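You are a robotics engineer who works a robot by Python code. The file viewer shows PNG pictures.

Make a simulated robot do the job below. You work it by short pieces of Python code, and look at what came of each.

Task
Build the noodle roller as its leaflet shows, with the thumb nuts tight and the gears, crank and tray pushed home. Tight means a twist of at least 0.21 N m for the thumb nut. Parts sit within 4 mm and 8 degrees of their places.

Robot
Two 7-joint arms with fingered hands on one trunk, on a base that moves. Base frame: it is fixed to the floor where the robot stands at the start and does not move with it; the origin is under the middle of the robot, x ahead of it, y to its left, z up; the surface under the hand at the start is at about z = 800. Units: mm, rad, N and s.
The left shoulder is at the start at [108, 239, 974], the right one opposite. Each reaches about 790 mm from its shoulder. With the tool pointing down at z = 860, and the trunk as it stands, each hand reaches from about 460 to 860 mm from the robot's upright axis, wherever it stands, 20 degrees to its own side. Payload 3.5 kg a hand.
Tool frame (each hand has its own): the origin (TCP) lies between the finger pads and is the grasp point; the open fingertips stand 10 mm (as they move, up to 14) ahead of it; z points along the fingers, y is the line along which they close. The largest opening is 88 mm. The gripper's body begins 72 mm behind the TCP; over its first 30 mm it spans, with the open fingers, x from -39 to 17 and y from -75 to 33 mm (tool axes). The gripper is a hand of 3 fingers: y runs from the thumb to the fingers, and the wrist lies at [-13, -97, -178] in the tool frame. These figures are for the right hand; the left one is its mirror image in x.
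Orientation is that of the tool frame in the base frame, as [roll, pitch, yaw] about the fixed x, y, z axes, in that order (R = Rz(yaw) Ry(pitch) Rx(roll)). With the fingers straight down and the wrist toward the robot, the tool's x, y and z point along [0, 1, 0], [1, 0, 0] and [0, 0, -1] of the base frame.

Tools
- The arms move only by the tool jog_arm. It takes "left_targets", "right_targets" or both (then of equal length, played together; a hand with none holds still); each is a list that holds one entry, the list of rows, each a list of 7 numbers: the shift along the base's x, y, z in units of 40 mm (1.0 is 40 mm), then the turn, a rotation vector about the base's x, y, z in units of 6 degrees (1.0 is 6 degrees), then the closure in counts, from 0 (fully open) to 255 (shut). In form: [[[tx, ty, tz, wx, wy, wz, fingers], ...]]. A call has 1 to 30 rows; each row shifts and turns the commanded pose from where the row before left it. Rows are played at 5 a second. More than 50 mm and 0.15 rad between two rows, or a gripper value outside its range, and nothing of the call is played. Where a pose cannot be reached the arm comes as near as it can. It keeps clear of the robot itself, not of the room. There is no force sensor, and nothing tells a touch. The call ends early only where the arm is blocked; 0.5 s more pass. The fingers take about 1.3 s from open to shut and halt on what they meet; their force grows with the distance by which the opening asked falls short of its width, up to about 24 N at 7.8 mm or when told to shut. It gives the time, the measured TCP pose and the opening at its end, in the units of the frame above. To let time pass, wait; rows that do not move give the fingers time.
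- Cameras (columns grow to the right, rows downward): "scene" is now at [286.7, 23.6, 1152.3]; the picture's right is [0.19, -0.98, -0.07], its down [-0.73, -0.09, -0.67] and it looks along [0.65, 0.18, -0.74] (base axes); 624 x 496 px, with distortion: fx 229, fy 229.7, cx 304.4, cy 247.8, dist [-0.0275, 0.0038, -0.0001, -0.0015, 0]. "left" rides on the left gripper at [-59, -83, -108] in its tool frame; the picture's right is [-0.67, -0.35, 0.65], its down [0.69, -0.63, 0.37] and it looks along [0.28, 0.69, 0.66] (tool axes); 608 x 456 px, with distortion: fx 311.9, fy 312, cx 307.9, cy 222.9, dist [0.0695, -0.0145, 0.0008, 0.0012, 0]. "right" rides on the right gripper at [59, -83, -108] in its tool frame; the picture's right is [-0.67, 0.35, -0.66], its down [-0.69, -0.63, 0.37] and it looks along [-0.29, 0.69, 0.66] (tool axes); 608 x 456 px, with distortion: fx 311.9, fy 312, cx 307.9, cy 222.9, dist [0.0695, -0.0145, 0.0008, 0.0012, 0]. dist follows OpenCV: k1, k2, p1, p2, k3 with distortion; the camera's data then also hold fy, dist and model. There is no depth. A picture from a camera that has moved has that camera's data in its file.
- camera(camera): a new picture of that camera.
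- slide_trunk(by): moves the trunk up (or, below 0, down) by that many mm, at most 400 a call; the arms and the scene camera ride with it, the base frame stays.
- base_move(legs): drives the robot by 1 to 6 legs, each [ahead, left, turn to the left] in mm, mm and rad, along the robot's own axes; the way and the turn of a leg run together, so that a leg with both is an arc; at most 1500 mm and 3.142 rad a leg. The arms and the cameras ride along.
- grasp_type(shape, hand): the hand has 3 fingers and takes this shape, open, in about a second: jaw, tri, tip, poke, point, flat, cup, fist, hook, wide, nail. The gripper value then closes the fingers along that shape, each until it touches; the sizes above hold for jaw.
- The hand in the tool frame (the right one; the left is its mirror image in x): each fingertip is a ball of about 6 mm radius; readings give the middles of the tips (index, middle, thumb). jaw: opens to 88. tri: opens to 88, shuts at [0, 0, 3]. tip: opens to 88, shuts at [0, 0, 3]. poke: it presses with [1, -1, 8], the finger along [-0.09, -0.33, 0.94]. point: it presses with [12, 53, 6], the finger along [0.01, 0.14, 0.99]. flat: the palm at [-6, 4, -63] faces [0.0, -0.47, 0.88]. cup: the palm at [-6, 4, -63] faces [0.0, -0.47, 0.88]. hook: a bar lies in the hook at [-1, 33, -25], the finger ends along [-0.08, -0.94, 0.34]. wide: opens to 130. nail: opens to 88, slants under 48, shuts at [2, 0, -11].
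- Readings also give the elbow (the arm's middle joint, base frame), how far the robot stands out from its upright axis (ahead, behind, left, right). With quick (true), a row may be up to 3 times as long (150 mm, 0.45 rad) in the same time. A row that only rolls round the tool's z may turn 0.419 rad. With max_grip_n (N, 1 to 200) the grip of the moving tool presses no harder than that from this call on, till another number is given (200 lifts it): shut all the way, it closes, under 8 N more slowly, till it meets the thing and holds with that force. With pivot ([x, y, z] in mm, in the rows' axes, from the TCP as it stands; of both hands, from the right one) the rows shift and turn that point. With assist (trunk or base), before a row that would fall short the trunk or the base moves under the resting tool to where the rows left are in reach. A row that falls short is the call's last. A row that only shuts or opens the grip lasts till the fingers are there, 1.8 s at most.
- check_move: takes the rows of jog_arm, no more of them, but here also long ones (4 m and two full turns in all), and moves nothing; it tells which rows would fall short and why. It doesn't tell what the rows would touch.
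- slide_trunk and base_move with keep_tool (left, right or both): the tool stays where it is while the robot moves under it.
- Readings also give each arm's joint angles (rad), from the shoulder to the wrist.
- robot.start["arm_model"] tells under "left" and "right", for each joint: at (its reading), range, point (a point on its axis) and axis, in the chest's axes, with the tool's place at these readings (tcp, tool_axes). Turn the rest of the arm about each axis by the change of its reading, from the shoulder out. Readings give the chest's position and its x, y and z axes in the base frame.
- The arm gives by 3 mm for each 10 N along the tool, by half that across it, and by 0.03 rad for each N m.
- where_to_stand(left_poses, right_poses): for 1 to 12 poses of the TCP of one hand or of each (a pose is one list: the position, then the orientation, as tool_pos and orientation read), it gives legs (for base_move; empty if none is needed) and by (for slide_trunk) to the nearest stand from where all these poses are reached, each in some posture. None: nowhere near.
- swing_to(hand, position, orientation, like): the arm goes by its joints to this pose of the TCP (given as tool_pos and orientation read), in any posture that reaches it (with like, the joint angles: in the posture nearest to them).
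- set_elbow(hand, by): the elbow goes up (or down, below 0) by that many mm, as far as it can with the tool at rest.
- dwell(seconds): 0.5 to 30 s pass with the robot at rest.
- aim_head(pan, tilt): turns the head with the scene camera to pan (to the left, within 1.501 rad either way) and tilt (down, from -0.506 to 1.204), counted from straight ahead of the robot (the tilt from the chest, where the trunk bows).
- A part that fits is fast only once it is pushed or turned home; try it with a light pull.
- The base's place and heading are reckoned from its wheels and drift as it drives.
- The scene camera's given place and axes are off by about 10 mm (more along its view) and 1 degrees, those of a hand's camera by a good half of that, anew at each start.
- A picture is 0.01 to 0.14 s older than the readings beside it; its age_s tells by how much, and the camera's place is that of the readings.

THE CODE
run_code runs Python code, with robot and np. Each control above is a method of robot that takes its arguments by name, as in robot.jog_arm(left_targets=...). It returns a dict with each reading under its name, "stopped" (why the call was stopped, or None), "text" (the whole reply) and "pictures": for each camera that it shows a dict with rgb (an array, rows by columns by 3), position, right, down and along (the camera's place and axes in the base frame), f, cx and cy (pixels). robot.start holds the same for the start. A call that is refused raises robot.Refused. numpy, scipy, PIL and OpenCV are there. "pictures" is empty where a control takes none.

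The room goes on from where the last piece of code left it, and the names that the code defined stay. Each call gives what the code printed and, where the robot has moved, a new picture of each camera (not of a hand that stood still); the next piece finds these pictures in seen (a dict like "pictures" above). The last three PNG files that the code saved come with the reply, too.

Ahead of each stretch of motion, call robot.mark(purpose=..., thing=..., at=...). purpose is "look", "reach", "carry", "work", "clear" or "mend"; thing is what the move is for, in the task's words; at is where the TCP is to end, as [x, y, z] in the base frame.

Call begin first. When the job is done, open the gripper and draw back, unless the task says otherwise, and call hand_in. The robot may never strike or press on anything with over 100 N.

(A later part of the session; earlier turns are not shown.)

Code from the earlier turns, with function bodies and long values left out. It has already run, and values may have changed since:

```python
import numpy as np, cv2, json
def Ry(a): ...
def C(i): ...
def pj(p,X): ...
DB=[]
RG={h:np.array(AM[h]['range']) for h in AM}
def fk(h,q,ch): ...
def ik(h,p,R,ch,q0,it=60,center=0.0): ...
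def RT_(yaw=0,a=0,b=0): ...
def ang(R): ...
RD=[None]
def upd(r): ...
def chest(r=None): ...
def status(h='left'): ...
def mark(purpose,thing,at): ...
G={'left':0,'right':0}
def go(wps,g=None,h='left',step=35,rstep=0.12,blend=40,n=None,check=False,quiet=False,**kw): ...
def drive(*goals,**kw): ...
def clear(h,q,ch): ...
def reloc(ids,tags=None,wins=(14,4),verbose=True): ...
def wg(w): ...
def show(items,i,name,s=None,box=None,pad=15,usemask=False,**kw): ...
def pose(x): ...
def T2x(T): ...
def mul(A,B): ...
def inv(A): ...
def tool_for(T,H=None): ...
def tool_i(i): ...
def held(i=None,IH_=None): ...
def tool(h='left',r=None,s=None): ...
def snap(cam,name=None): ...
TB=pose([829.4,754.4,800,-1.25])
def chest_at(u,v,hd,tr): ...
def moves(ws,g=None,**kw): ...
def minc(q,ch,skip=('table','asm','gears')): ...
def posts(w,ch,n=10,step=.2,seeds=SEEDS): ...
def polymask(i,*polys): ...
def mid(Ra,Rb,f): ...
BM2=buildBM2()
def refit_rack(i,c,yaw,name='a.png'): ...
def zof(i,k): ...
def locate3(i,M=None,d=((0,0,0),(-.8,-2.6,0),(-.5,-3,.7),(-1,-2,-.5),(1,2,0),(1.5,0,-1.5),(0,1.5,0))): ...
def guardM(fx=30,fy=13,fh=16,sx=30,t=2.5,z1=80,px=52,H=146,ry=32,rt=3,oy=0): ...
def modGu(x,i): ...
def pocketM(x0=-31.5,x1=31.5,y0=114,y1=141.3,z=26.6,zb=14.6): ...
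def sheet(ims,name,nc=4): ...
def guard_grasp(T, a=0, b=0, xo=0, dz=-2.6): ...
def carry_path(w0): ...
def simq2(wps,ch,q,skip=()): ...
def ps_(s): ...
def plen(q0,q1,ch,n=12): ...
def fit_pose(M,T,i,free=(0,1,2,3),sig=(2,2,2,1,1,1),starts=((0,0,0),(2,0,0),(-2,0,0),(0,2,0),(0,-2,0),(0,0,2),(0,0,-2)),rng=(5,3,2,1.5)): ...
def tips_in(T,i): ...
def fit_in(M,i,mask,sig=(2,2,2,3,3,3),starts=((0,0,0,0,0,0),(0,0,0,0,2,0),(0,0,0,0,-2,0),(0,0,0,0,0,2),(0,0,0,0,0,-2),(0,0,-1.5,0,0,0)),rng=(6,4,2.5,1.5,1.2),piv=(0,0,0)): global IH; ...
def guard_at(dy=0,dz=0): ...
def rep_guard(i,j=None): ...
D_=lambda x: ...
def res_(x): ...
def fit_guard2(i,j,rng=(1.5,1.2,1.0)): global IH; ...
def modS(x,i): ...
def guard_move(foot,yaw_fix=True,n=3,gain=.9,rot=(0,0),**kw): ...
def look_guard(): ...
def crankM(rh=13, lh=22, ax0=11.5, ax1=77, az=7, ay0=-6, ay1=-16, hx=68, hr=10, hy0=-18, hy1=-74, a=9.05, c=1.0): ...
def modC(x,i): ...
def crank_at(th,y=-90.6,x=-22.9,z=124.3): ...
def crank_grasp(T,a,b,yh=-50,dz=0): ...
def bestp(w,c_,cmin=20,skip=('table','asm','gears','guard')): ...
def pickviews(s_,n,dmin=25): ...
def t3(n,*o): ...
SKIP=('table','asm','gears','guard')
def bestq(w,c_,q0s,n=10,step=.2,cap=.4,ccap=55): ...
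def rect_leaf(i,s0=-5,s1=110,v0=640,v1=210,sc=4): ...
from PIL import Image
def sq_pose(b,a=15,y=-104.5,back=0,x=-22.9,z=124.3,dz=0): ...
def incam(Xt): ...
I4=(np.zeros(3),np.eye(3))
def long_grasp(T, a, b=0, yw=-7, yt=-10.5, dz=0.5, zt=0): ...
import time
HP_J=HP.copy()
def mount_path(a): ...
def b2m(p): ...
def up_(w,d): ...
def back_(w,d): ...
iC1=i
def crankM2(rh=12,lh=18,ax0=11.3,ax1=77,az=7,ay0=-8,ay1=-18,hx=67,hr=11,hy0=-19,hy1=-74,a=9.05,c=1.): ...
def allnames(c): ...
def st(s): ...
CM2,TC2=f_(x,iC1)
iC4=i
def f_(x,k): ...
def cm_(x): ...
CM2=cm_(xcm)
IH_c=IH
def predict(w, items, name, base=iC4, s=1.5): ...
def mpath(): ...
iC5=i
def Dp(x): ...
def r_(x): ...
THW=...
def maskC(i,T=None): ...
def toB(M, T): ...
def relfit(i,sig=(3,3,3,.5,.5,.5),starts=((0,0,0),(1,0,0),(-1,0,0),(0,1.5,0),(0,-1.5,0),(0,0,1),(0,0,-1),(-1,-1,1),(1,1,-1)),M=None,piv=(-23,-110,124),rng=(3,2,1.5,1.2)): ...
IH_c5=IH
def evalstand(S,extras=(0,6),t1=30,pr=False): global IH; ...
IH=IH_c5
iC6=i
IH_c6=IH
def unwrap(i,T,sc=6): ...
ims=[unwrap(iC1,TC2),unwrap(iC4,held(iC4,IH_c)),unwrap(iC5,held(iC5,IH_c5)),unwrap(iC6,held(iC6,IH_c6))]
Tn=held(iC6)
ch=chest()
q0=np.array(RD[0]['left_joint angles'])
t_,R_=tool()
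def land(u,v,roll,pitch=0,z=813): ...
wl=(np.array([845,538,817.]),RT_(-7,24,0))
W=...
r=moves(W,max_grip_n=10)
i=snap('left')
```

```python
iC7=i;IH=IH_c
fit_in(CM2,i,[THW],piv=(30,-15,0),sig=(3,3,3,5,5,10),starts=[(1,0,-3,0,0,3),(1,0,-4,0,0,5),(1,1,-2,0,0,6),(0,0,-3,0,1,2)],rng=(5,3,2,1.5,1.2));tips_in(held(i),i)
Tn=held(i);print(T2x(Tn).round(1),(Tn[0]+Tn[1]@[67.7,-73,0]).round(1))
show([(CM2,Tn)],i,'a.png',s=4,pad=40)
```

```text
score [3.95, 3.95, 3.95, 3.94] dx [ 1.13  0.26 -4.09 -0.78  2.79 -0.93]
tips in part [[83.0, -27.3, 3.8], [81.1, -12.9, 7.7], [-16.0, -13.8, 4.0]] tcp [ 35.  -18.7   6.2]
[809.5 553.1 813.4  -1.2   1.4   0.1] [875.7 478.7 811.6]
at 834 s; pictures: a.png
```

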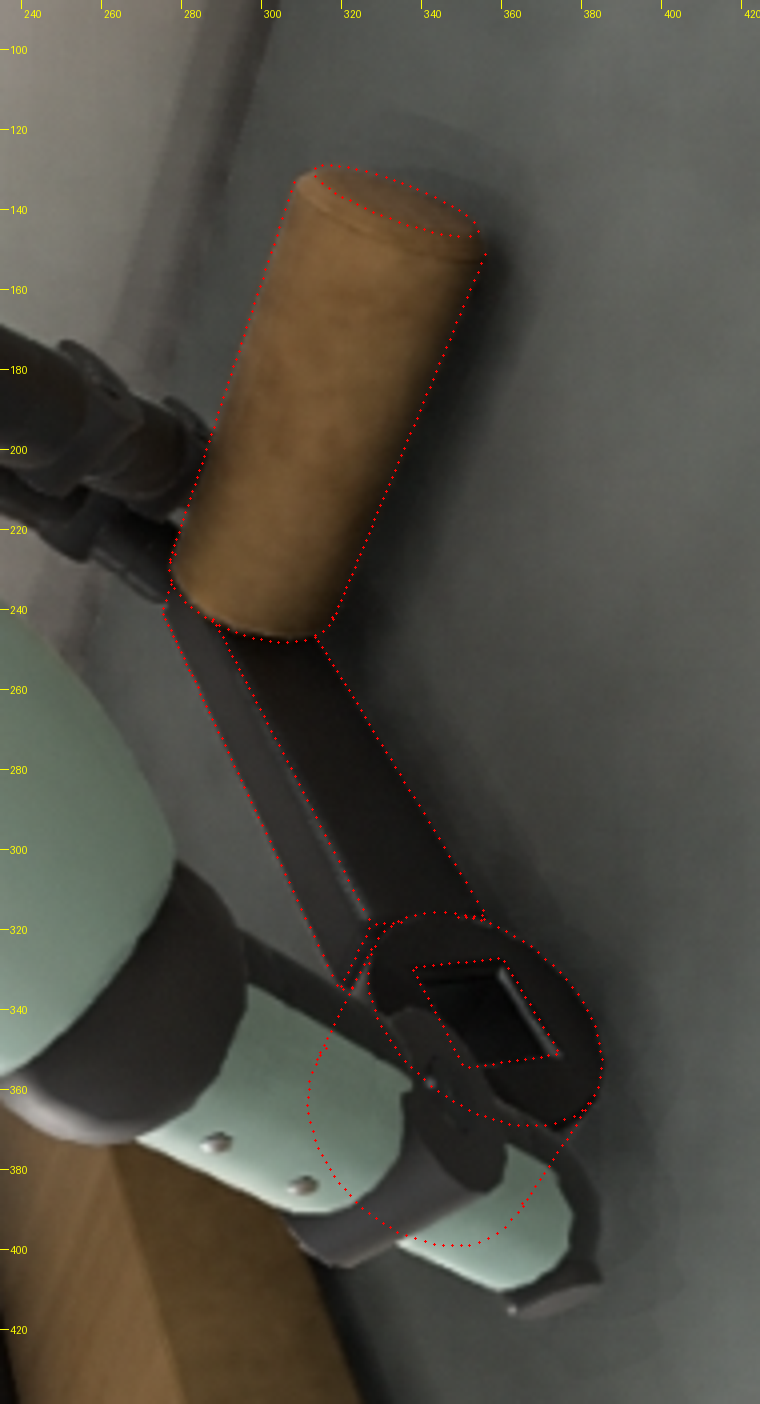

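```python
TC3=pose([809.5,553.1,812,-1.2,0,0]);HP=HP_J.copy()
def hgrasp(T,a,b,yh=-33,dz=0):
    R=Ry(np.radians(b))@RT_(0,a,0);return mul(T,(np.array([67.7,yh,dz])-R@[0,0,3],R))
def mpathA(a,b,t1=30): return [hgrasp(crank_at(-11,y),a,b) for y in(-125,-104)]+[hgrasp(crank_at(t,-104),a,b) for t in(0,12,24,t1)]+[hgrasp(crank_at(t1,-88.5),a,b)]
def evalA(S,a,b,q0s=None):
    c_=chest_at(*S);w=hgrasp(TC3,a,b);W=[up_(w,[0,0,40]),up_(hgrasp(crank_at(-11,-125),a,b),[0,-15,-10])]+mpathA(a,b);best=None
    for p in posts(w,c_,n=6,step=.3,seeds=q0s or [[.85,1.69,-1.85,1.65,.52,-.78,2.0],[.5,1.4,-1.,1.5,.8,-1.2,1.5]]):
        if p[2]<.2 or minc(p[0],c_,SKIP)<20: continue
        s=simq2(W,c_,p[0],skip=('table','asm','gears'))
        if s['err']>1: continue
        q6=np.abs(np.array(s['Q'])[:,5]).min();cl=min(list(s['cl'].values())+[50]);sc=min(q6/.6,cl/35,s['mar']/.3)
        if best is None or sc>best[0]: best=(round(float(sc),2),S,a,b,p[0].round(2).tolist(),round(float(q6),2),s['cl'],s['mar'],float(s['tv']))
    return best
t0=time.time()
for S in[(171.3,252,-44.6,-289),(170,340,-35,-289),(170,400,-35,-289),(170,430,-30,-289),(170,430,-45,-289),(170,481,-54.5,-289),(170,481,-40,-289)]:
    for a,b in((10,-10),(10,0),(18,-10),(18,0),(25,-10),(25,0)):
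        print(evalA(S,a,b) or (S,a,b,None))
print(time.time()-t0)
```

```text
(0.35, (171.3, 252, -44.6, -289), 10, -10, [1.04, 1.6, -2.18, 1.52, 0.12, -0.67, 2.68], 0.21, {'leaf': 56, 'wall': 50, 'sill': 49}, 0.26, 3.4)
(0.39, (171.3, 252, -44.6, -289), 10, 0, [1.14, 1.59, -2.24, 1.43, 0.41, -0.41, 2.26], 0.23, {'wall': 41, 'sill': 27}, 0.2, 3.1)
(0.71, (171.3, 252, -44.6, -289), 18, -10, [1.12, 1.55, -2.24, 1.53, 0.35, -0.81, 2.51], 0.43, {'leaf': 55, 'wall': 49, 'sill': 49}, 0.31, 2.8)
(0.76, (171.3, 252, -44.6, -289), 18, 0, [1.2, 1.54, -2.3, 1.45, 0.62, -0.57, 2.11], 0.45, {'wall': 41, 'sill': 29}, 0.23, 2.7)
(1.01, (171.3, 252, -44.6, -289), 25, -10, [0.66, 1.57, -1.58, 1.54, 0.54, -1.01, 2.15], 0.6, {'leaf': 48, 'wall': 49, 'sill': 50}, 0.59, 2.3)
(0.91, (171.3, 252, -44.6, -289), 25, 0, [0.25, 1.52, -0.93, 1.46, 0.82, -0.99, 1.59], 0.6, {'leaf': 41, 'wall': 42, 'sill': 32}, 0.55, 2.4)
(1.11, (170, 340, -35, -289), 10, -10, [0.98, 1.34, -1.7, 1.48, 0.57, -0.9, 2.11], 0.67, {'leaf': 39, 'wall': 50, 'sill': 49}, 0.69, 2.1)
(0.77, (170, 340, -35, -289), 10, 0, [0.78, 1.32, -1.29, 1.38, 0.92, -0.9, 1.58], 0.75, {'leaf': 33, 'wall': 41, 'sill': 27}, 0.76, 1.9)
(1.32, (170, 340, -35, -289), 18, -10, [1.17, 1.26, -1.95, 1.46, 0.7, -1.02, 2.16], 0.79, {'leaf': 49, 'wall': 49, 'sill': 49}, 0.51, 2.0)
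(0.83, (170, 340, -35, -289), 18, 0, [1.1, 1.28, -1.76, 1.37, 0.97, -0.94, 1.74], 0.87, {'leaf': 58, 'wall': 41, 'sill': 29}, 0.75, 1.9)
(1.4, (170, 340, -35, -289), 25, -10, [1.19, 1.2, -1.97, 1.42, 0.8, -1.16, 2.12], 0.93, {'leaf': 50, 'wall': 49, 'sill': 50}, 0.52, 1.8)
(0.91, (170, 340, -35, -289), 25, 0, [0.97, 1.23, -1.53, 1.34, 0.97, -1.17, 1.67], 1.08, {'leaf': 43, 'wall': 42, 'sill': 32}, 0.75, 1.6)
(1.26, (170, 400, -35, -289), 10, -10, [1.19, 1.21, -1.91, 1.45, 0.68, -0.97, 2.22], 0.76, {'leaf': 52, 'wall': 50, 'sill': 49}, 0.53, 2.0)
(0.77, (170, 400, -35, -289), 10, 0, [0.83, 1.2, -1.25, 1.36, 0.94, -1.05, 1.63], 0.97, {'leaf': 31, 'wall': 41, 'sill': 27}, 0.73, 1.7)
(1.4, (170, 400, -35, -289), 18, -10, [1.21, 1.14, -1.93, 1.41, 0.81, -1.12, 2.15], 0.93, {'leaf': 53, 'wall': 49, 'sill': 49}, 0.55, 1.8)
(0.83, (170, 400, -35, -289), 18, 0, [1.14, 1.16, -1.73, 1.32, 1.04, -1.06, 1.77], 1.03, {'leaf': 58, 'wall': 41, 'sill': 29}, 0.74, 1.7)
(1.4, (170, 400, -35, -289), 25, -10, [1.23, 1.07, -1.94, 1.36, 0.91, -1.25, 2.11], 1.06, {'leaf': 52, 'wall': 49, 'sill': 50}, 0.56, 1.7)
(0.91, (170, 400, -35, -289), 25, 0, [1.01, 1.1, -1.5, 1.28, 1.02, -1.29, 1.69], 1.26, {'leaf': 36, 'wall': 42, 'sill': 32}, 0.75, 1.6)
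(1.23, (170, 430, -30, -289), 10, -10, [1.24, 1.02, -1.89, 1.33, 0.78, -1.0, 2.13], 0.83, {'leaf': 43, 'wall': 50, 'sill': 49}, 0.56, 1.9)
(0.77, (170, 430, -30, -289), 10, 0, [1.05, 1.02, -1.45, 1.22, 1.01, -1.05, 1.63], 1.06, {'leaf': 31, 'wall': 41, 'sill': 27}, 0.8, 1.7)
(1.17, (170, 430, -30, -289), 18, -10, [1.26, 0.94, -1.9, 1.28, 0.89, -1.14, 2.07], 1.0, {'leaf': 41, 'wall': 49, 'sill': 49}, 0.59, 1.8)
(0.83, (170, 430, -30, -289), 18, 0, [1.19, 0.95, -1.69, 1.17, 1.09, -1.12, 1.69], 1.13, {'leaf': 44, 'wall': 41, 'sill': 29}, 0.81, 1.7)
(1.06, (170, 430, -30, -289), 25, -10, [1.27, 0.87, -1.91, 1.21, 0.98, -1.26, 2.02], 1.14, {'leaf': 37, 'wall': 49, 'sill': 50}, 0.6, 1.7)
(0.91, (170, 430, -30, -289), 25, 0, [1.41, 0.81, -2.16, 1.1, 1.3, -1.03, 1.77], 0.99, {'wall': 42, 'sill': 32}, 0.29, 1.9)
(1.39, (170, 430, -45, -289), 10, -10, [0.8, 1.4, -1.47, 1.58, 0.67, -1.11, 2.19], 0.84, {'leaf': 55, 'wall': 50, 'sill': 49}, 0.55, 1.9)
(0.77, (170, 430, -45, -289), 10, 0, [0.44, 1.29, -0.82, 1.48, 0.9, -1.18, 1.66], 0.92, {'leaf': 34, 'wall': 41, 'sill': 27}, 0.64, 1.8)
(1.4, (170, 430, -45, -289), 18, -10, [1.0, 1.33, -1.72, 1.54, 0.8, -1.23, 2.21], 0.99, {'wall': 49, 'sill': 49}, 0.56, 1.7)
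(0.83, (170, 430, -45, -289), 18, 0, [1.07, 1.34, -1.76, 1.46, 1.02, -1.08, 1.93], 1.0, {'wall': 41, 'sill': 29}, 0.62, 1.8)
(1.4, (170, 430, -45, -289), 25, -10, [1.02, 1.27, -1.73, 1.5, 0.9, -1.37, 2.17], 1.12, {'wall': 49, 'sill': 50}, 0.58, 1.6)
(0.91, (170, 430, -45, -289), 25, 0, [0.79, 1.27, -1.3, 1.42, 1.01, -1.37, 1.79], 1.25, {'leaf': 42, 'wall': 42, 'sill': 32}, 0.64, 1.6)
(1.34, (170, 481, -54.5, -289), 10, -10, [0.25, 1.38, -0.8, 1.63, 0.68, -1.28, 2.09], 0.8, {'leaf': 48, 'wall': 50, 'sill': 49}, 0.44, 2.1)
(0.77, (170, 481, -54.5, -289), 10, 0, [0.2, 1.34, -0.61, 1.55, 0.91, -1.25, 1.78], 0.76, {'leaf': 42, 'wall': 41, 'sill': 27}, 0.51, 2.2)
(1.4, (170, 481, -54.5, -289), 18, -10, [0.95, 1.43, -1.74, 1.61, 0.85, -1.28, 2.34], 0.96, {'wall': 49, 'sill': 49}, 0.48, 1.8)
(0.83, (170, 481, -54.5, -289), 18, 0, [1.02, 1.45, -1.78, 1.53, 1.04, -1.1, 2.05], 0.99, {'wall': 41, 'sill': 29}, 0.54, 1.8)
(1.4, (170, 481, -54.5, -289), 25, -10, [0.98, 1.37, -1.76, 1.56, 0.96, -1.41, 2.29], 1.09, {'wall': 49, 'sill': 50}, 0.51, 1.7)
(0.91, (170, 481, -54.5, -289), 25, 0, [0.57, 1.35, -1.09, 1.49, 1.04, -1.46, 1.87], 1.23, {'leaf': 44, 'wall': 42, 'sill': 32}, 0.57, 1.6)
(1.4, (170, 481, -40, -289), 10, -10, [1.06, 1.17, -1.67, 1.45, 0.79, -1.16, 2.17], 0.99, {'leaf': 54, 'wall': 50, 'sill': 49}, 0.6, 1.7)
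(0.77, (170, 481, -40, -289), 10, 0, [0.72, 1.1, -0.99, 1.35, 0.93, -1.27, 1.66], 1.22, {'leaf': 35, 'wall': 41, 'sill': 27}, 0.69, 1.5)
(1.4, (170, 481, -40, -289), 18, -10, [1.09, 1.1, -1.68, 1.39, 0.89, -1.31, 2.12], 1.16, {'leaf': 53, 'wall': 49, 'sill': 49}, 0.63, 1.6)
(0.83, (170, 481, -40, -289), 18, 0, [1.15, 1.1, -1.71, 1.3, 1.12, -1.18, 1.86], 1.17, {'wall': 41, 'sill': 29}, 0.7, 1.7)
(1.4, (170, 481, -40, -289), 25, -10, [1.24, 1.0, -1.93, 1.32, 1.04, -1.35, 2.15], 1.18, {'wall': 49, 'sill': 50}, 0.58, 1.7)
(0.91, (170, 481, -40, -289), 25, 0, [1.04, 1.03, -1.49, 1.24, 1.1, -1.4, 1.77], 1.4, {'leaf': 37, 'wall': 42, 'sill': 32}, 0.73, 1.5)
17.278971433639526
at 834 s; pictures: none, as the robot has not moved
```

```python
def tgrasp(yaw,b,p): return (np.array(p,float),RT_(yaw,0,b))
for S in[(170,380,-45,-289),(170,430,-45,-289),(170,430,-52,-289),(170,400,-52,-289),(170,460,-52,-289),(170,481,-54.5,-289),(170,380,-54,-289)]:
    c_=chest_at(*S)
    print(S,'crank',evalA(S,13,-10))
    for b in(-20,-30): print('    tray',b,bestp(tgrasp(-90,b,[830,182,813]),c_,cmin=10))
```

```text
(170, 380, -45, -289) crank (1.26, (170, 380, -45, -289), 13, -10, [0.59, 1.45, -1.27, 1.59, 0.63, -1.09, 2.1], 0.76, {'leaf': 45, 'wall': 49, 'sill': 49}, 0.57, 2.0)
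    tray -20 None
    tray -30 None
(170, 430, -45, -289) crank (1.4, (170, 430, -45, -289), 13, -10, [0.98, 1.37, -1.71, 1.57, 0.72, -1.13, 2.25], 0.88, {'wall': 49, 'sill': 49}, 0.55, 1.9)
    tray -20 None
    tray -30 None
(170, 430, -52, -289) crank (1.26, (170, 430, -52, -289), 13, -10, [0.38, 1.47, -1.05, 1.64, 0.67, -1.2, 2.15], 0.76, {'leaf': 54, 'wall': 49, 'sill': 49}, 0.47, 2.1)
    tray -20 None
    tray -30 None
(170, 400, -52, -289) crank (1.11, (170, 400, -52, -289), 13, -10, [1.19, 1.51, -2.21, 1.65, 0.57, -0.99, 2.57], 0.67, {'wall': 49, 'sill': 49}, 0.35, 2.2)
    tray -20 None
    tray -30 None
(170, 460, -52, -289) crank (1.4, (170, 460, -52, -289), 13, -10, [0.93, 1.46, -1.73, 1.63, 0.73, -1.16, 2.36], 0.85, {'wall': 49, 'sill': 49}, 0.49, 1.9)
    tray -20 None
    tray -30 None
(170, 481, -54.5, -289) crank (1.4, (170, 481, -54.5, -289), 13, -10, [0.92, 1.47, -1.73, 1.64, 0.76, -1.18, 2.38], 0.86, {'wall': 49, 'sill': 49}, 0.47, 1.9)
    tray -20 None
    tray -30 None
(170, 380, -54, -289) crank (0.94, (170, 380, -54, -289), 13, -10, [1.14, 1.58, -2.23, 1.67, 0.49, -0.95, 2.62], 0.56, {'wall': 49, 'sill': 49}, 0.33, 2.4)
    tray -20 None
    tray -30 None
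at 834 s; pictures: none, as the robot has not moved
```

```python
rng_=np.random.default_rng(0);lo_,hi_=RG['left'].T
def allposts(w,c_,n=25):
    seeds=[[.9,1.3,-1.5,1.3,1.5,-1.3,.3],[.5,1.0,-1,1.0,2,-1.5,-.5],[1.4,.6,-2,1.0,1.8,-1.3,.8]]+[lo_+(hi_-lo_)*rng_.uniform(.15,.85,7) for _ in range(n)]
    return posts(w,c_,n=8,step=.25,seeds=seeds)
def topn(w,c_,k=2,n=12):
    B=allposts(w,c_,n);B=[(min(min(b[2],.4)/.4,min(minc(b[0],c_,SKIP),50)/50),b) for b in B];B.sort(key=lambda a:-a[0])
    return [(round(float(s),2),b[0].round(2).tolist(),b[1].round().tolist(),round(float(b[2]),2),{k_:v for k_,v in clear('left',b[0],c_).items() if v<60 and k_ not in SKIP}) for s,b in B[:k]]
print(RT_(-90,0,-20).round(2),RG['left'].round(2).tolist())
t0=time.time()
for S in[(170,430,-45,-289),(170,481,-54.5,-289),(170,252,-45,-289),(170,340,-45,-289)]:
    c_=chest_at(*S)
    for b in(-20,):
        print(S,b,topn(tgrasp(-90,b,[830,182,813]),c_))
        print(S,b,'a-25',topn((np.array([830,182,813.]),RT_(-90,25,b)),c_))
print(time.time()-t0)
```

```text
[[ 1.    0.    0.  ]
 [ 0.   -0.94 -0.34]
 [ 0.    0.34 -0.94]] [[-1.15, 2.97], [-0.4, 2.57], [-2.57, 2.57], [0.03, 2.51], [-2.86, 2.86], [-2.86, 2.86], [-3.0, 3.0]]
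(170, 430, -45, -289) -20 [(-0.6, [1.16, 0.53, -2.44, 0.22, 0.69, 1.04, 0.95], [616.0, 445.0, 1084.0], 0.12, {'leaf': -30}), (-0.6, [1.14, 0.54, -2.27, 0.22, 0.51, 1.02, 0.98], [616.0, 445.0, 1083.0], 0.19, {'leaf': -30})]
(170, 430, -45, -289) -20 a-25 [(0.8, [1.32, 0.77, -2.25, 0.94, 1.39, 0.57, -0.15], [654.0, 471.0, 1156.0], 0.32, {'leaf': 45}), (0.74, [1.26, 0.81, -2.07, 0.95, 1.26, 0.48, -0.11], [656.0, 485.0, 1147.0], 0.49, {'leaf': 37})]
(170, 481, -54.5, -289) -20 [(0.34, [1.2, 0.75, -2.33, 0.53, -1.88, -0.88, -1.85], [650.0, 457.0, 1121.0], 0.23, {'leaf': 17}), (0.3, [1.17, 0.77, -2.17, 0.53, -2.07, -0.84, -1.83], [652.0, 464.0, 1119.0], 0.39, {'leaf': 15})]
(170, 481, -54.5, -289) -20 a-25 [(0.93, [1.27, 0.9, -2.19, 1.01, 1.54, 0.55, -0.28], [671.0, 478.0, 1160.0], 0.37, {'leaf': 50}), (0.86, [1.19, 0.94, -2.01, 1.01, 1.44, 0.45, -0.27], [673.0, 494.0, 1151.0], 0.56, {'leaf': 43})]
(170, 252, -45, -289) -20 [(1.0, [1.12, 1.12, -2.09, 0.97, 0.5, 0.95, 0.55], [668.0, 409.0, 1162.0], 0.47, {'leaf': 50}), (0.88, [1.05, 1.15, -1.93, 0.97, 0.36, 0.91, 0.63], [665.0, 421.0, 1155.0], 0.64, {'leaf': 44})]
(170, 252, -45, -289) -20 a-25 [(1.0, [0.95, 1.27, -1.77, 1.31, 0.92, 0.56, -0.19], [660.0, 460.0, 1165.0], 0.8, {'leaf': 51}), (1.0, [1.05, 1.25, -1.94, 1.31, 1.03, 0.63, -0.27], [664.0, 447.0, 1175.0], 0.63, {})]
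(170, 340, -45, -289) -20 [(0.8, [1.23, 0.9, -2.25, 0.82, 0.67, 0.91, 0.63], [663.0, 428.0, 1151.0], 0.32, {'leaf': 41}), (0.78, [1.21, 0.91, -2.18, 0.82, -2.06, -0.89, -2.01], [663.0, 432.0, 1149.0], 0.38, {'leaf': 39})]
(170, 340, -45, -289) -20 a-25 [(1.0, [1.22, 1.04, -2.1, 1.19, 1.27, 0.59, -0.3], [670.0, 462.0, 1170.0], 0.47, {'leaf': 57}), (0.96, [1.14, 1.07, -1.93, 1.2, 1.16, 0.5, -0.24], [668.0, 478.0, 1160.0], 0.64, {'leaf': 48})]
3.1850333213806152
at 834 s; pictures: none, as the robot has not moved
```

```python
t0=time.time()
qt=[[1.12,1.12,-2.09,.97,.5,.95,.55],[1.22,1.04,-2.1,1.19,1.27,.59,-.3]]
for S in[(170,310,-35,-289),(170,340,-35,-289),(170,340,-40,-289),(170,370,-40,-289),(170,300,-28,-289),(170,340,-28,-289),(170,370,-45,-289)]:
    c_=chest_at(*S);print(evalA(S,8,-10))
    for a,b in((0,-20),(12,-20),(12,-12)): print('     tray',a,b,bestq((np.array([830,182,813.]),RT_(-90,a,b)),c_,qt,n=6,step=.15,cap=.3,ccap=40))
print(time.time()-t0)
```

```text
(0.88, (170, 310, -35, -289), 8, -10, [0.94, 1.4, -1.7, 1.47, 0.48, -0.78, 2.14], 0.53, {'leaf': 37, 'wall': 50, 'sill': 49}, 0.71, 2.4)
     tray 0 -20 (-0.03, [1.25, 0.6, -2.48, 0.47, 0.69, 1.11, 0.74], [622.0, 407.0, 1116.0], 0.08, -1)
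     tray 12 -20 (0.93, [1.3, 0.75, -2.27, 0.83, 0.79, 0.8, 0.4], [638.0, 433.0, 1150.0], 0.3, 37)
     tray 12 -12 (1.0, [1.33, 0.79, -2.15, 0.9, 0.53, 0.56, 0.68], [641.0, 437.0, 1163.0], 0.42, 49)
(1.04, (170, 340, -35, -289), 8, -10, [0.97, 1.36, -1.69, 1.48, 0.54, -0.85, 2.13], 0.62, {'leaf': 39, 'wall': 50, 'sill': 49}, 0.69, 2.2)
     tray 0 -20 None
     tray 12 -20 (0.65, [1.32, 0.66, -2.33, 0.73, 0.83, 0.8, 0.46], [631.0, 437.0, 1142.0], 0.23, 26)
     tray 12 -12 (1.0, [1.36, 0.68, -2.26, 0.8, 0.63, 0.6, 0.69], [635.0, 435.0, 1158.0], 0.31, 42)
(0.96, (170, 340, -40, -289), 8, -10, [0.75, 1.46, -1.48, 1.54, 0.51, -0.87, 2.14], 0.58, {'leaf': 41, 'wall': 50, 'sill': 49}, 0.62, 2.3)
     tray 0 -20 (0.6, [1.26, 0.71, -2.38, 0.63, 0.69, 1.0, 0.71], [642.0, 421.0, 1133.0], 0.19, 24)
     tray 12 -20 (1.0, [1.27, 0.85, -2.17, 0.9, 0.8, 0.71, 0.39], [653.0, 449.0, 1154.0], 0.39, 43)
     tray 12 -12 (1.0, [1.3, 0.87, -2.11, 0.97, 0.59, 0.49, 0.66], [655.0, 448.0, 1167.0], 0.46, 53)
(1.13, (170, 370, -40, -289), 8, -10, [0.79, 1.41, -1.47, 1.54, 0.57, -0.95, 2.12], 0.68, {'leaf': 42, 'wall': 50, 'sill': 49}, 0.62, 2.1)
     tray 0 -20 (0.0, [1.23, 0.61, -2.38, 0.46, 0.65, 1.02, 0.81], [628.0, 430.0, 1113.0], 0.19, 0)
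     tray 12 -20 (0.95, [1.3, 0.75, -2.25, 0.81, 0.86, 0.72, 0.43], [646.0, 450.0, 1148.0], 0.31, 38)
     tray 12 -12 (1.0, [1.32, 0.78, -2.14, 0.87, 0.59, 0.5, 0.73], [649.0, 452.0, 1160.0], 0.42, 48)
(0.76, (170, 300, -28, -289), 8, -10, [1.15, 1.24, -1.9, 1.37, 0.52, -0.72, 2.12], 0.45, {'leaf': 31, 'wall': 50, 'sill': 49}, 0.31, 2.5)
     tray 0 -20 None
     tray 12 -20 (0.0, [1.32, 0.5, -2.51, 0.54, 0.84, 0.96, 0.51], [603.0, 413.0, 1124.0], 0.06, 0)
     tray 12 -12 (0.55, [1.37, 0.54, -2.36, 0.65, 0.6, 0.73, 0.72], [610.0, 415.0, 1145.0], 0.2, 22)
(0.96, (170, 340, -28, -289), 8, -10, [1.18, 1.17, -1.89, 1.37, 0.6, -0.8, 2.11], 0.58, {'leaf': 35, 'wall': 50, 'sill': 49}, 0.42, 2.3)
     tray 0 -20 None
     tray 12 -20 None
     tray 12 -12 (-0.23, [1.34, 0.36, -2.55, 0.38, 0.67, 0.83, 0.85], [588.0, 418.0, 1115.0], 0.02, -9)
(0.98, (170, 370, -45, -289), 8, -10, [0.38, 1.47, -1.03, 1.59, 0.55, -0.98, 2.06], 0.59, {'leaf': 35, 'wall': 50, 'sill': 49}, 0.48, 2.4)
     tray 0 -20 (0.82, [1.25, 0.81, -2.31, 0.72, 0.72, 0.93, 0.68], [656.0, 432.0, 1142.0], 0.25, 33)
     tray 12 -20 (1.0, [1.21, 0.94, -2.04, 0.96, 0.77, 0.61, 0.39], [665.0, 466.0, 1153.0], 0.53, 43)
     tray 12 -12 (1.0, [1.28, 0.94, -2.07, 1.02, 0.65, 0.43, 0.63], [667.0, 457.0, 1170.0], 0.5, 56)
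6.416914701461792
at 834 s; pictures: none, as the robot has not moved
```

```python
ch=chest();q0=np.array(RD[0]['left_joint angles']);t_,R_=tool()
A_H,B_H=10,-10
Wh=hgrasp(TC3,A_H,B_H,dz=-1);print(Wh[0].round(1),ang(Wh[1]).round(1))
Whov=(Wh[0]+[-15,-10,62],RT_(-1.2,20,-10))
s=simq2([up_((t_,R_),[0,-12,30]),Whov],ch,q0);print(ps_(s))
def simkeep(q,S0,S1,n=12):
    w=fk('left',q,chest_at(*S0))[:2];cl={};mar=9
    for f in np.linspace(0,1,n+1):
        c_=chest_at(*(np.array(S0)+(np.array(S1)-S0)*f));q,e=ik('left',w[0],w[1],c_,q);mar=min(mar,np.minimum(q-lo_,hi_-q).min())
        for k,v in clear('left',q,c_).items(): cl[k]=min(cl.get(k,999),v)
    return q,round(float(mar),2),{k:v for k,v in cl.items() if v<70},c_
Sn=[171.3,252.1,-44.6,-289]
for S2 in[(170,370,-42,-289),(170,385,-42,-289),(170,370,-39,-289)]:
    q2,mar,cl,c2=simkeep(s['q'],Sn,S2);print(S2,q2.round(2),mar,cl)
    s2=simq2([Wh,up_(Wh,[0,0,40]),up_(hgrasp(crank_at(-11,-125),A_H,B_H),[0,-15,-10])]+mpathA(A_H,B_H),c2,q2);print('   ',ps_(s2),np.abs(np.array(s2['Q'])[:,5]).min().round(2))
```

```text
[876.  518.2 813.9] [  0.6   9.8 -10.2]
err 0.0 mar 0.71 j3 tv 0.3 {'leaf': 55, 'table': 12} q [0.91, 1.79, -1.8, 1.78, 0.5, -0.92, 2.15] elb [610.0, 571.0, 1267.0]
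(170, 370, -42, -289) [ 1.07  1.53 -1.72  1.78  0.8  -1.26  2.09] 0.71 {'leaf': 61, 'wall': 68, 'table': 60}
    err 0.1 mar 0.6 j4 tv 2.4 {'leaf': 54, 'wall': 50, 'sill': 49, 'table': 7, 'asm': 7} q [1.06, 1.71, -1.73, 1.34, 1.87, -0.82, 0.79] elb [611.0, 683.0, 1262.0] 0.68
(170, 385, -42, -289) [ 1.09  1.5  -1.71  1.77  0.83 -1.29  2.09] 0.71 {'leaf': 61, 'wall': 68, 'table': 60}
    err 0.1 mar 0.59 j4 tv 2.3 {'leaf': 55, 'wall': 50, 'sill': 49, 'table': 7, 'asm': 7} q [1.08, 1.69, -1.73, 1.36, 1.84, -0.84, 0.85] elb [614.0, 694.0, 1261.0] 0.72
(170, 370, -39, -289) [ 1.1   1.46 -1.7   1.74  0.82 -1.27  2.04] 0.72 {'leaf': 59, 'wall': 68, 'table': 60}
    err 0.1 mar 0.63 j4 tv 2.3 {'leaf': 49, 'wall': 50, 'sill': 49, 'table': 7, 'asm': 7} q [1.12, 1.63, -1.74, 1.31, 1.87, -0.86, 0.8] elb [607.0, 689.0, 1255.0] 0.72
at 834 s; pictures: none, as the robot has not moved
```

```python
mark('mend','crank',Wh[0])
r=moves([up_(tool(),[0,0,-1.2])])
r=upd(robot.jog_arm(left_targets=[[[0,0,0,0,0,0,50]]],max_grip_n=10));G['left']=50;print(r['left_width'])
go([up_(tool(),[0,-12,30]),Whov],step=25)
r=upd(robot.grasp_type(shape='jaw',hand='left'));G['left']=0
i=snap('left');iC8=i;DB[i]['mask']=np.zeros((456,608),np.uint8);show([(CM2,TC3)],i,'a.png',s=4,pad=40)
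```

```text
105.6
left tcp [860.51 508.3  876.2 ] ang [ -1.13  20.   -10.29] w 105.3 q [0.881, 1.806, -1.777, 1.803, 0.483, -0.93, 2.166] elb [ 612.  571. 1270.] rob [171.27 252.06 -44.63] tr [-289.0, 166.0] t 837.0
at 838 s; pictures: scene, left, a.png
```

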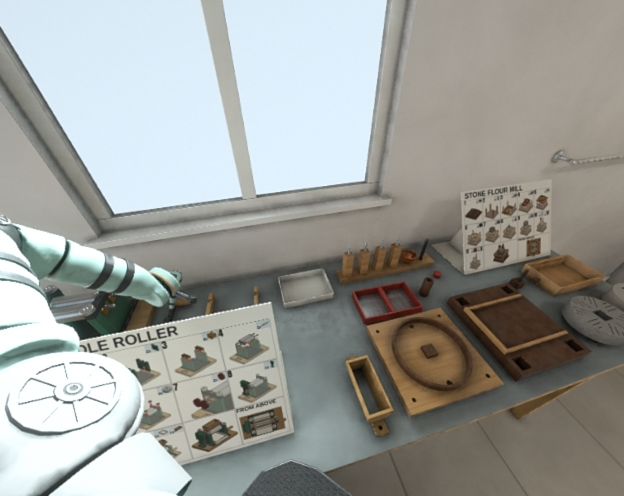

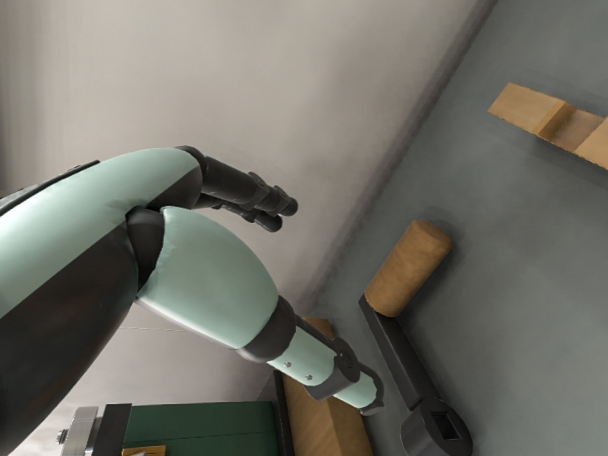

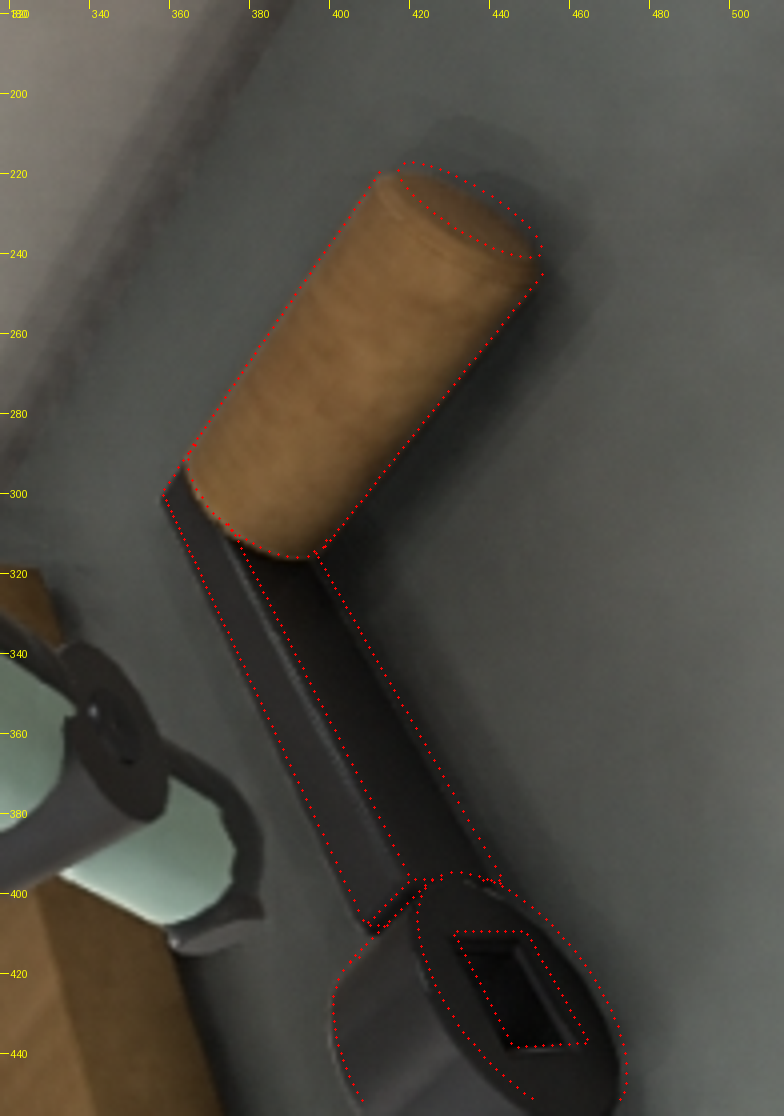

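```python
TC4=fit_pose(CM2,TC3,iC8,free=(0,1,2,3),sig=(3,3,1,2,1,1));print(T2x(TC4).round(1))
drive((170,372,-42),keep_tool='left')
j=snap('scene');reloc([j],wins=(20,8,4),verbose=False);status()
i=snap('left');iC9=i;DB[i]['mask']=np.zeros((456,608),np.uint8)
TC5=fit_pose(CM2,TC4,i,free=(0,1,2,3),sig=(6,6,2,2,1,1),starts=((0,0,0),(4,0,0),(-4,0,0),(0,4,0),(0,-4,0),(4,4,0),(-4,-4,0),(4,-4,0),(-4,4,0)),rng=(8,5,3,2,1.5));print(T2x(TC5).round(1))
show([(CM2,TC5)],i,'a.png',s=3,pad=40)
```

```text
fit [-0.14  1.2   0.13  0.03] [4.14, 4.14, 4.14, 4.14, 4.14, 4.14, 4.14]
[809.4 554.3 812.1  -1.2   0.    0. ]
robot [175.24 371.45 -41.93] None
left tcp [860.42 510.43 876.  ] ang [-1.45 20.17 -9.77] w 82.2 q [1.079, 1.536, -1.721, 1.792, 0.805, -1.271, 2.094] elb [ 640.  654. 1233.] rob [174.91 373.88 -41.91] tr [-289.0, 165.0] t 840.7  
fit [-0.42  0.9  -0.6  -0.13] [4.13, 4.13, 4.12, 4.12, 4.12, 4.12, 4.12, 4.12, 4.08]
[809.  555.2 811.5  -1.3   0.    0. ]
at 841 s; pictures: scene, right, a.png
```

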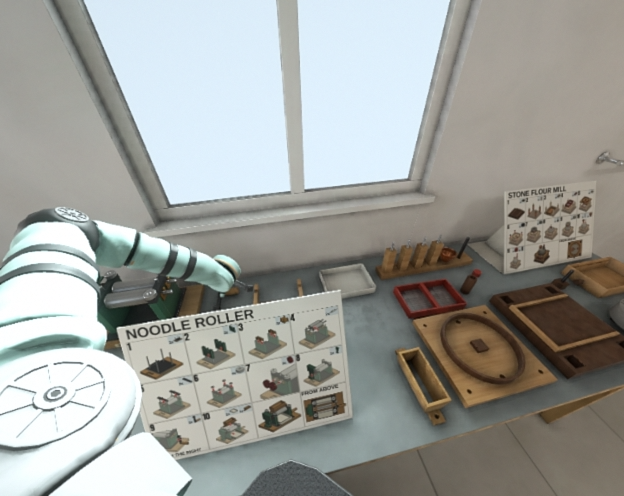

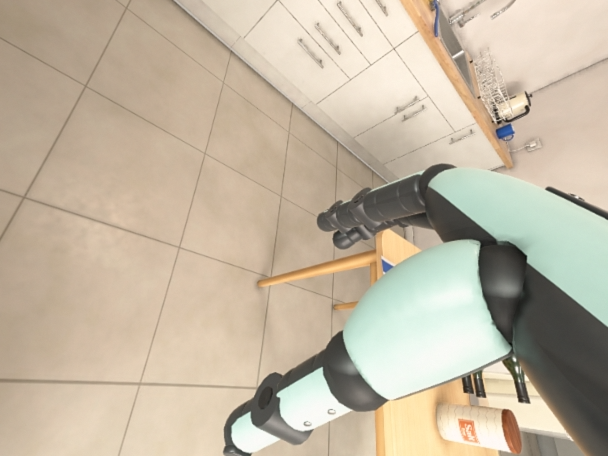

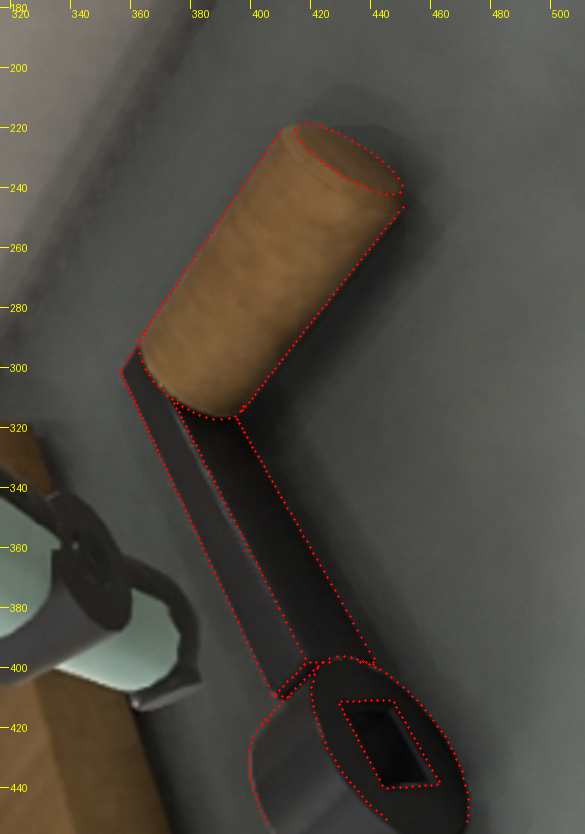

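```python
ks_=[k for k in range(len(DB)) if DB[k]['cam']=='left' and DB[k].get('rd') and 19<DB[k]['rd']['left_width']<26 and DB[k]['rd'].get('left_shape')=='jaw'];print(ks_)
kb=ks_[-1]
ims=[]
for a,b,yh in((10,-10,-33),(10,-5,-30),(10,0,-29),(10,5,-29)):
    H=inv(hgrasp(I4,a,b,yh,-1));show([(CM2,mul(tool_i(kb),H))],kb,'t.png',s=3,box=(200,150,450,456));ims.append(np.array(Image.open('t.png'))[...,:3])
Image.fromarray(np.vstack([np.hstack(ims[:2]),np.hstack(ims[2:])])).save('a.png')
ch=chest();q0=np.array(RD[0]['left_joint angles'])
def hgrasp(T,a,b,yh=-30,dz=-1):
    R=Ry(np.radians(b))@RT_(0,a,0);return mul(T,(np.array([67.7,yh,dz])-R@[0,0,3],R))
for b in(-10,-5,0):
    Wh=hgrasp(TC5,10,b);s2=simq2([Wh,up_(Wh,[0,0,40]),up_(hgrasp(crank_at(-11,-125),10,b),[0,-15,-10])]+mpathA(10,b,27),ch,q0);print(b,ps_(s2),np.abs(np.array(s2['Q'])[:,5]).min().round(2))
```

```text
[69, 70, 72, 73, 74, 83, 85, 87, 95, 97, 98, 99, 108, 109, 110, 111, 112, 173, 174, 175, 176, 177, 178, 179, 180, 181, 186, 187, 188, 200, 201, 202, 206, 207, 208, 209, 210, 211, 223, 224, 225, 226, 227, 228, 229, 240, 241, 246, 247, 248, 249, 250, 251, 262, 263, 271, 276, 277, 285, 286, 290, 292, 293, 294, 295, 296, 309, 310, 311, 312, 317, 340, 366, 368, 370, 372]
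-10 err 0.0 mar 0.59 j4 tv 2.3 {'leaf': 56, 'wall': 50, 'sill': 50, 'table': 7, 'asm': 3} q [1.06, 1.74, -1.74, 1.42, 1.74, -0.76, 0.9] elb [609.0, 695.0, 1268.0] 0.69
-5 err 0.1 mar 0.62 j4 tv 2.4 {'wall': 47, 'sill': 45, 'table': 9, 'asm': 5} q [1.07, 1.7, -1.73, 1.32, 1.93, -0.86, 0.76] elb [617.0, 687.0, 1261.0] 0.7
0 err 0.0 mar 0.66 j4 tv 2.4 {'wall': 43, 'sill': 33, 'table': 11, 'asm': 5} q [1.08, 1.64, -1.73, 1.21, 2.09, -0.98, 0.66] elb [625.0, 676.0, 1253.0] 0.7
at 841 s; pictures: t.png, a.png
```

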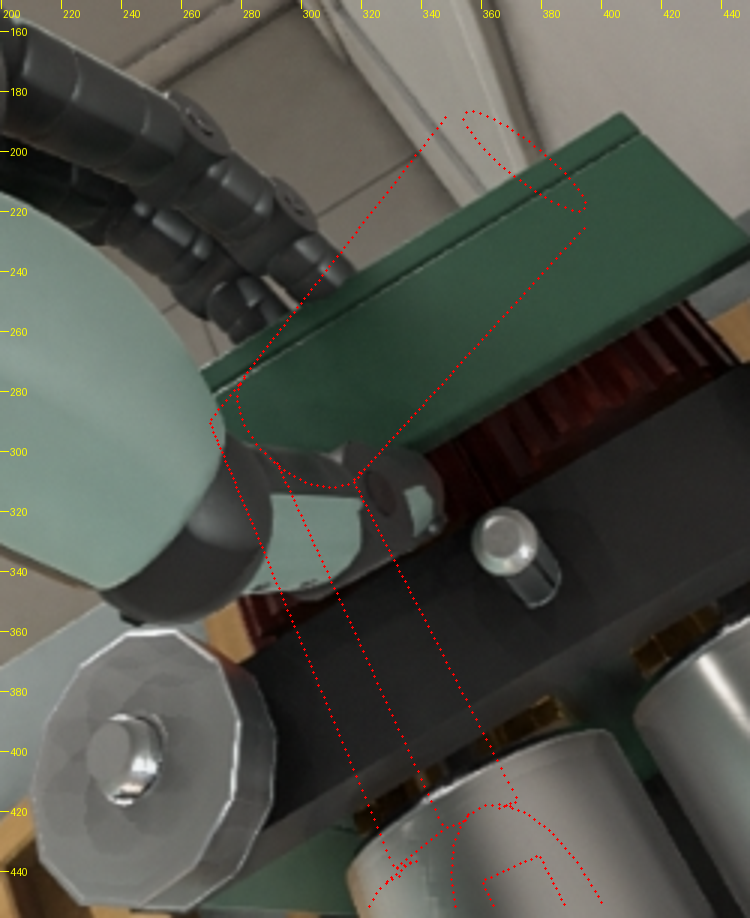

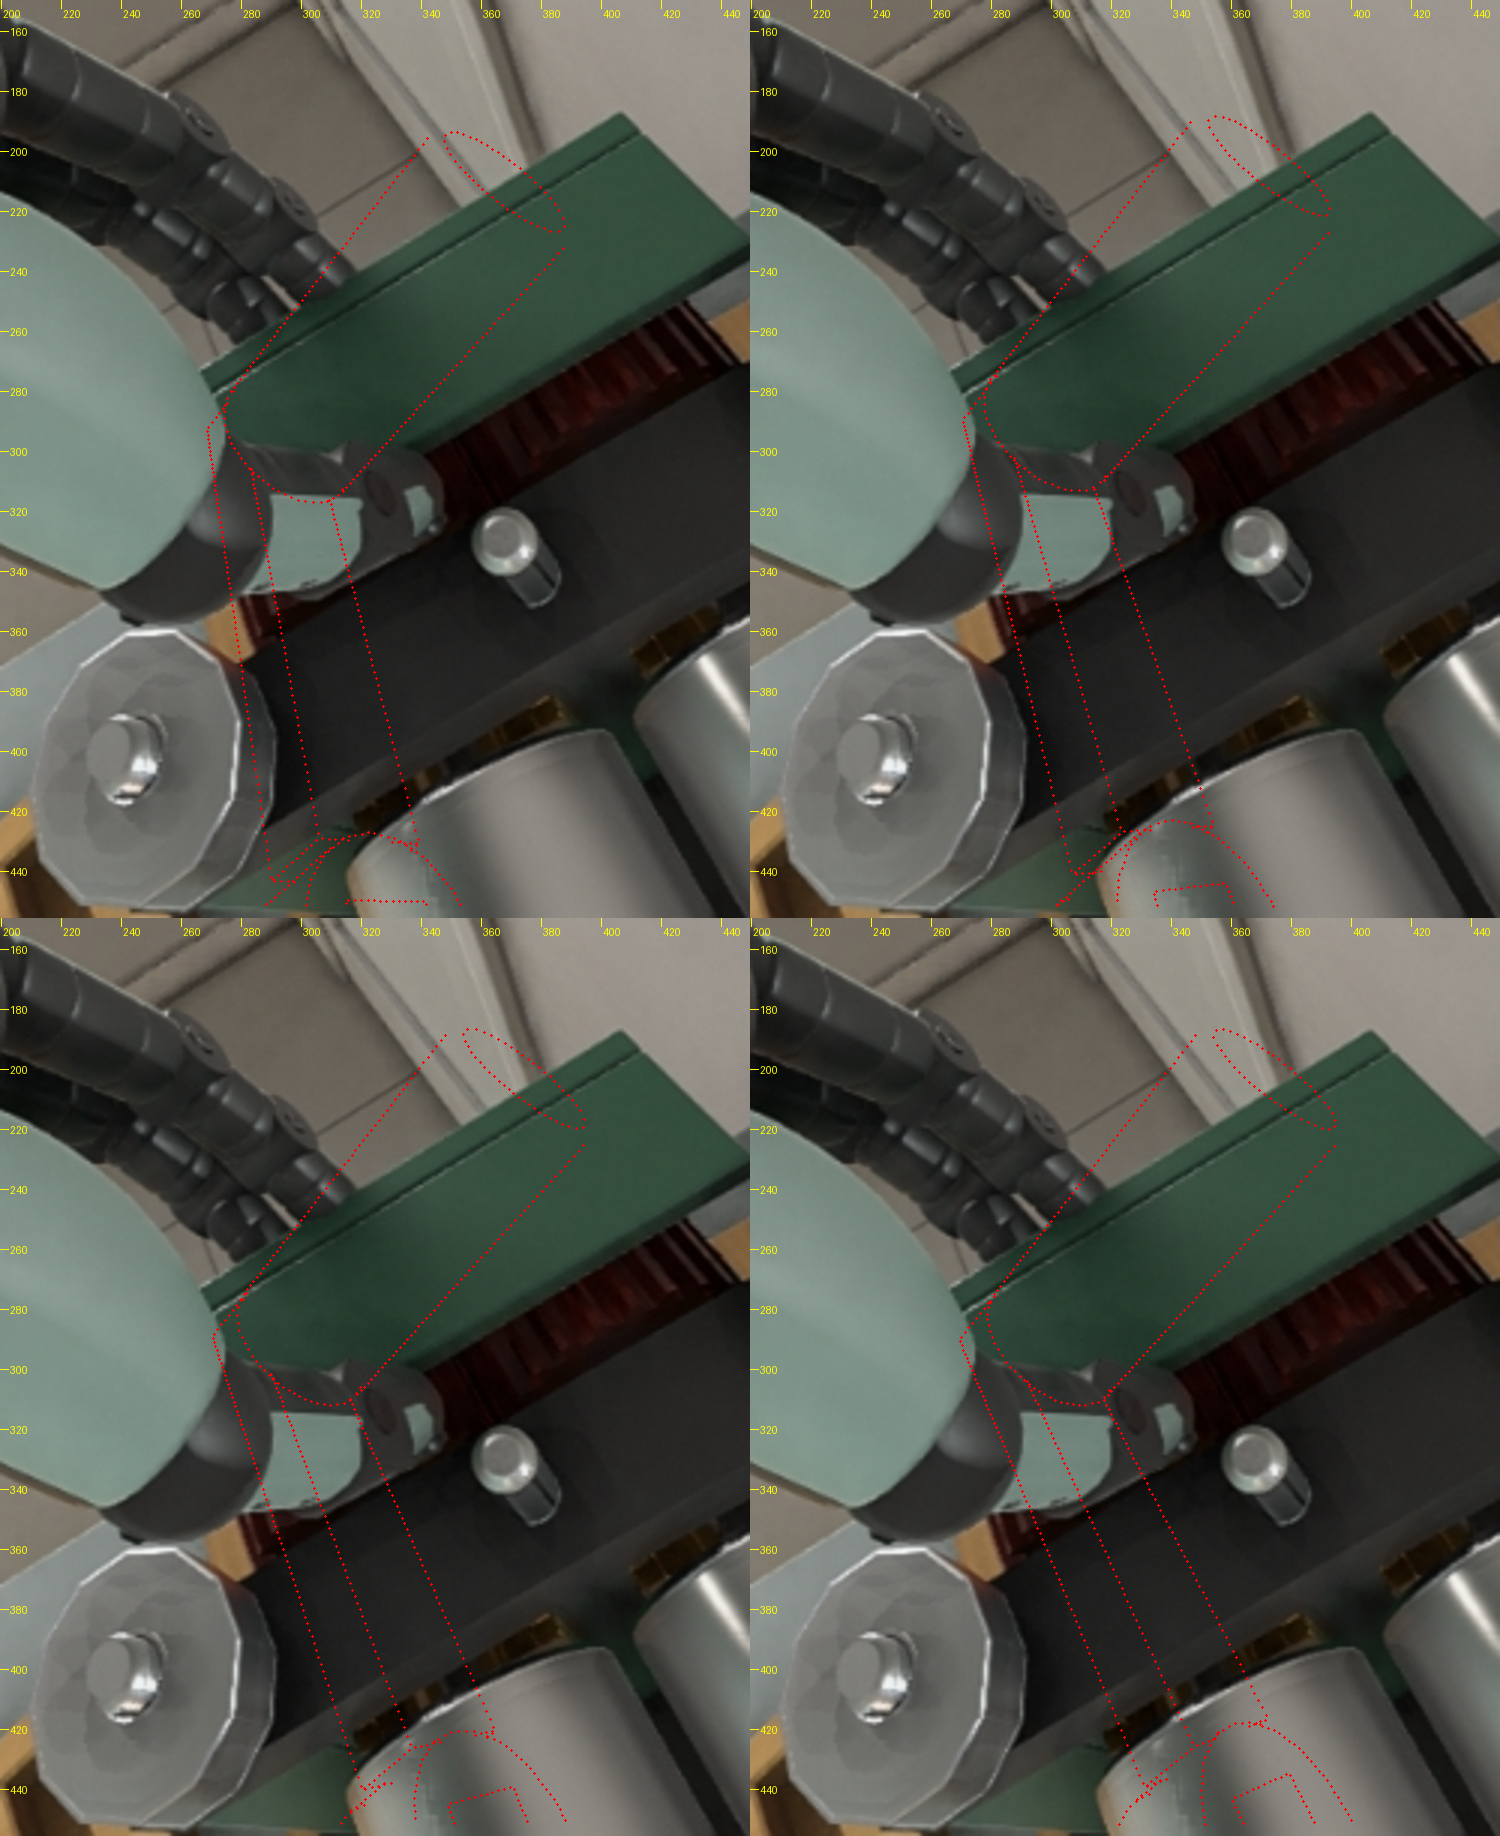

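```python
A_H,B_H,Y_H=11,-6,-32.5
def hg(T): return hgrasp(T,A_H,B_H,Y_H,-1.2)
Wh=hg(TC5);mark('reach','crank',Wh[0])
go([back_(Wh,22),Wh],g=wg(42),step=18)
i=snap('left');iC10=i;print(Wh[0].round(1),RD[0]['left_fingertips'])
THA=[(0,150),(190,142),(205,160),(262,176),(310,210),(322,240),(290,262),(262,262),(280,300),(300,310),(345,308),(360,335),(352,352),(300,372),(240,366),(135,303),(0,456)]
polymask(i,THA);TC6=fit_pose(CM2,TC5,i,free=(0,1,2,3,4,5),sig=(3,3,2,1,.5,.5));tips_in(TC6,i);print(T2x(TC6).round(1))
show([(CM2,TC6)],i,'a.png',s=3,box=(200,150,450,456),usemask=True)
```

```text
left tcp [874.94 519.87 812.7 ] ang [-0.07 11.06 -5.99] w 41.2 q [0.946, 1.45, -1.702, 1.567, 0.689, -0.941, 2.124] elb [ 644.  646. 1203.] rob [174.85 373.58 -41.97] tr [-289.0, 165.0] t 842.9  
[875.6 520.6 813.3] [[-5.0, 26.9, 2.5], [9.1, 26.8, 3.2], [0.1, -27.3, 2.7]]
fit [-0.26 -0.31 -0.06  0.18 -0.07 -0.11] [3.54, 3.54, 3.54, 3.53, 3.46, 3.32, 3.29]
tips in part [[93.9, -37.1, 0.9], [93.6, -23.1, 2.9], [39.9, -32.0, -3.8]] tcp [ 66.8 -32.6   1.6]
[808.7 554.9 811.5  -1.1  -0.1  -0.1]
at 843 s; pictures: scene, left, a.png
```

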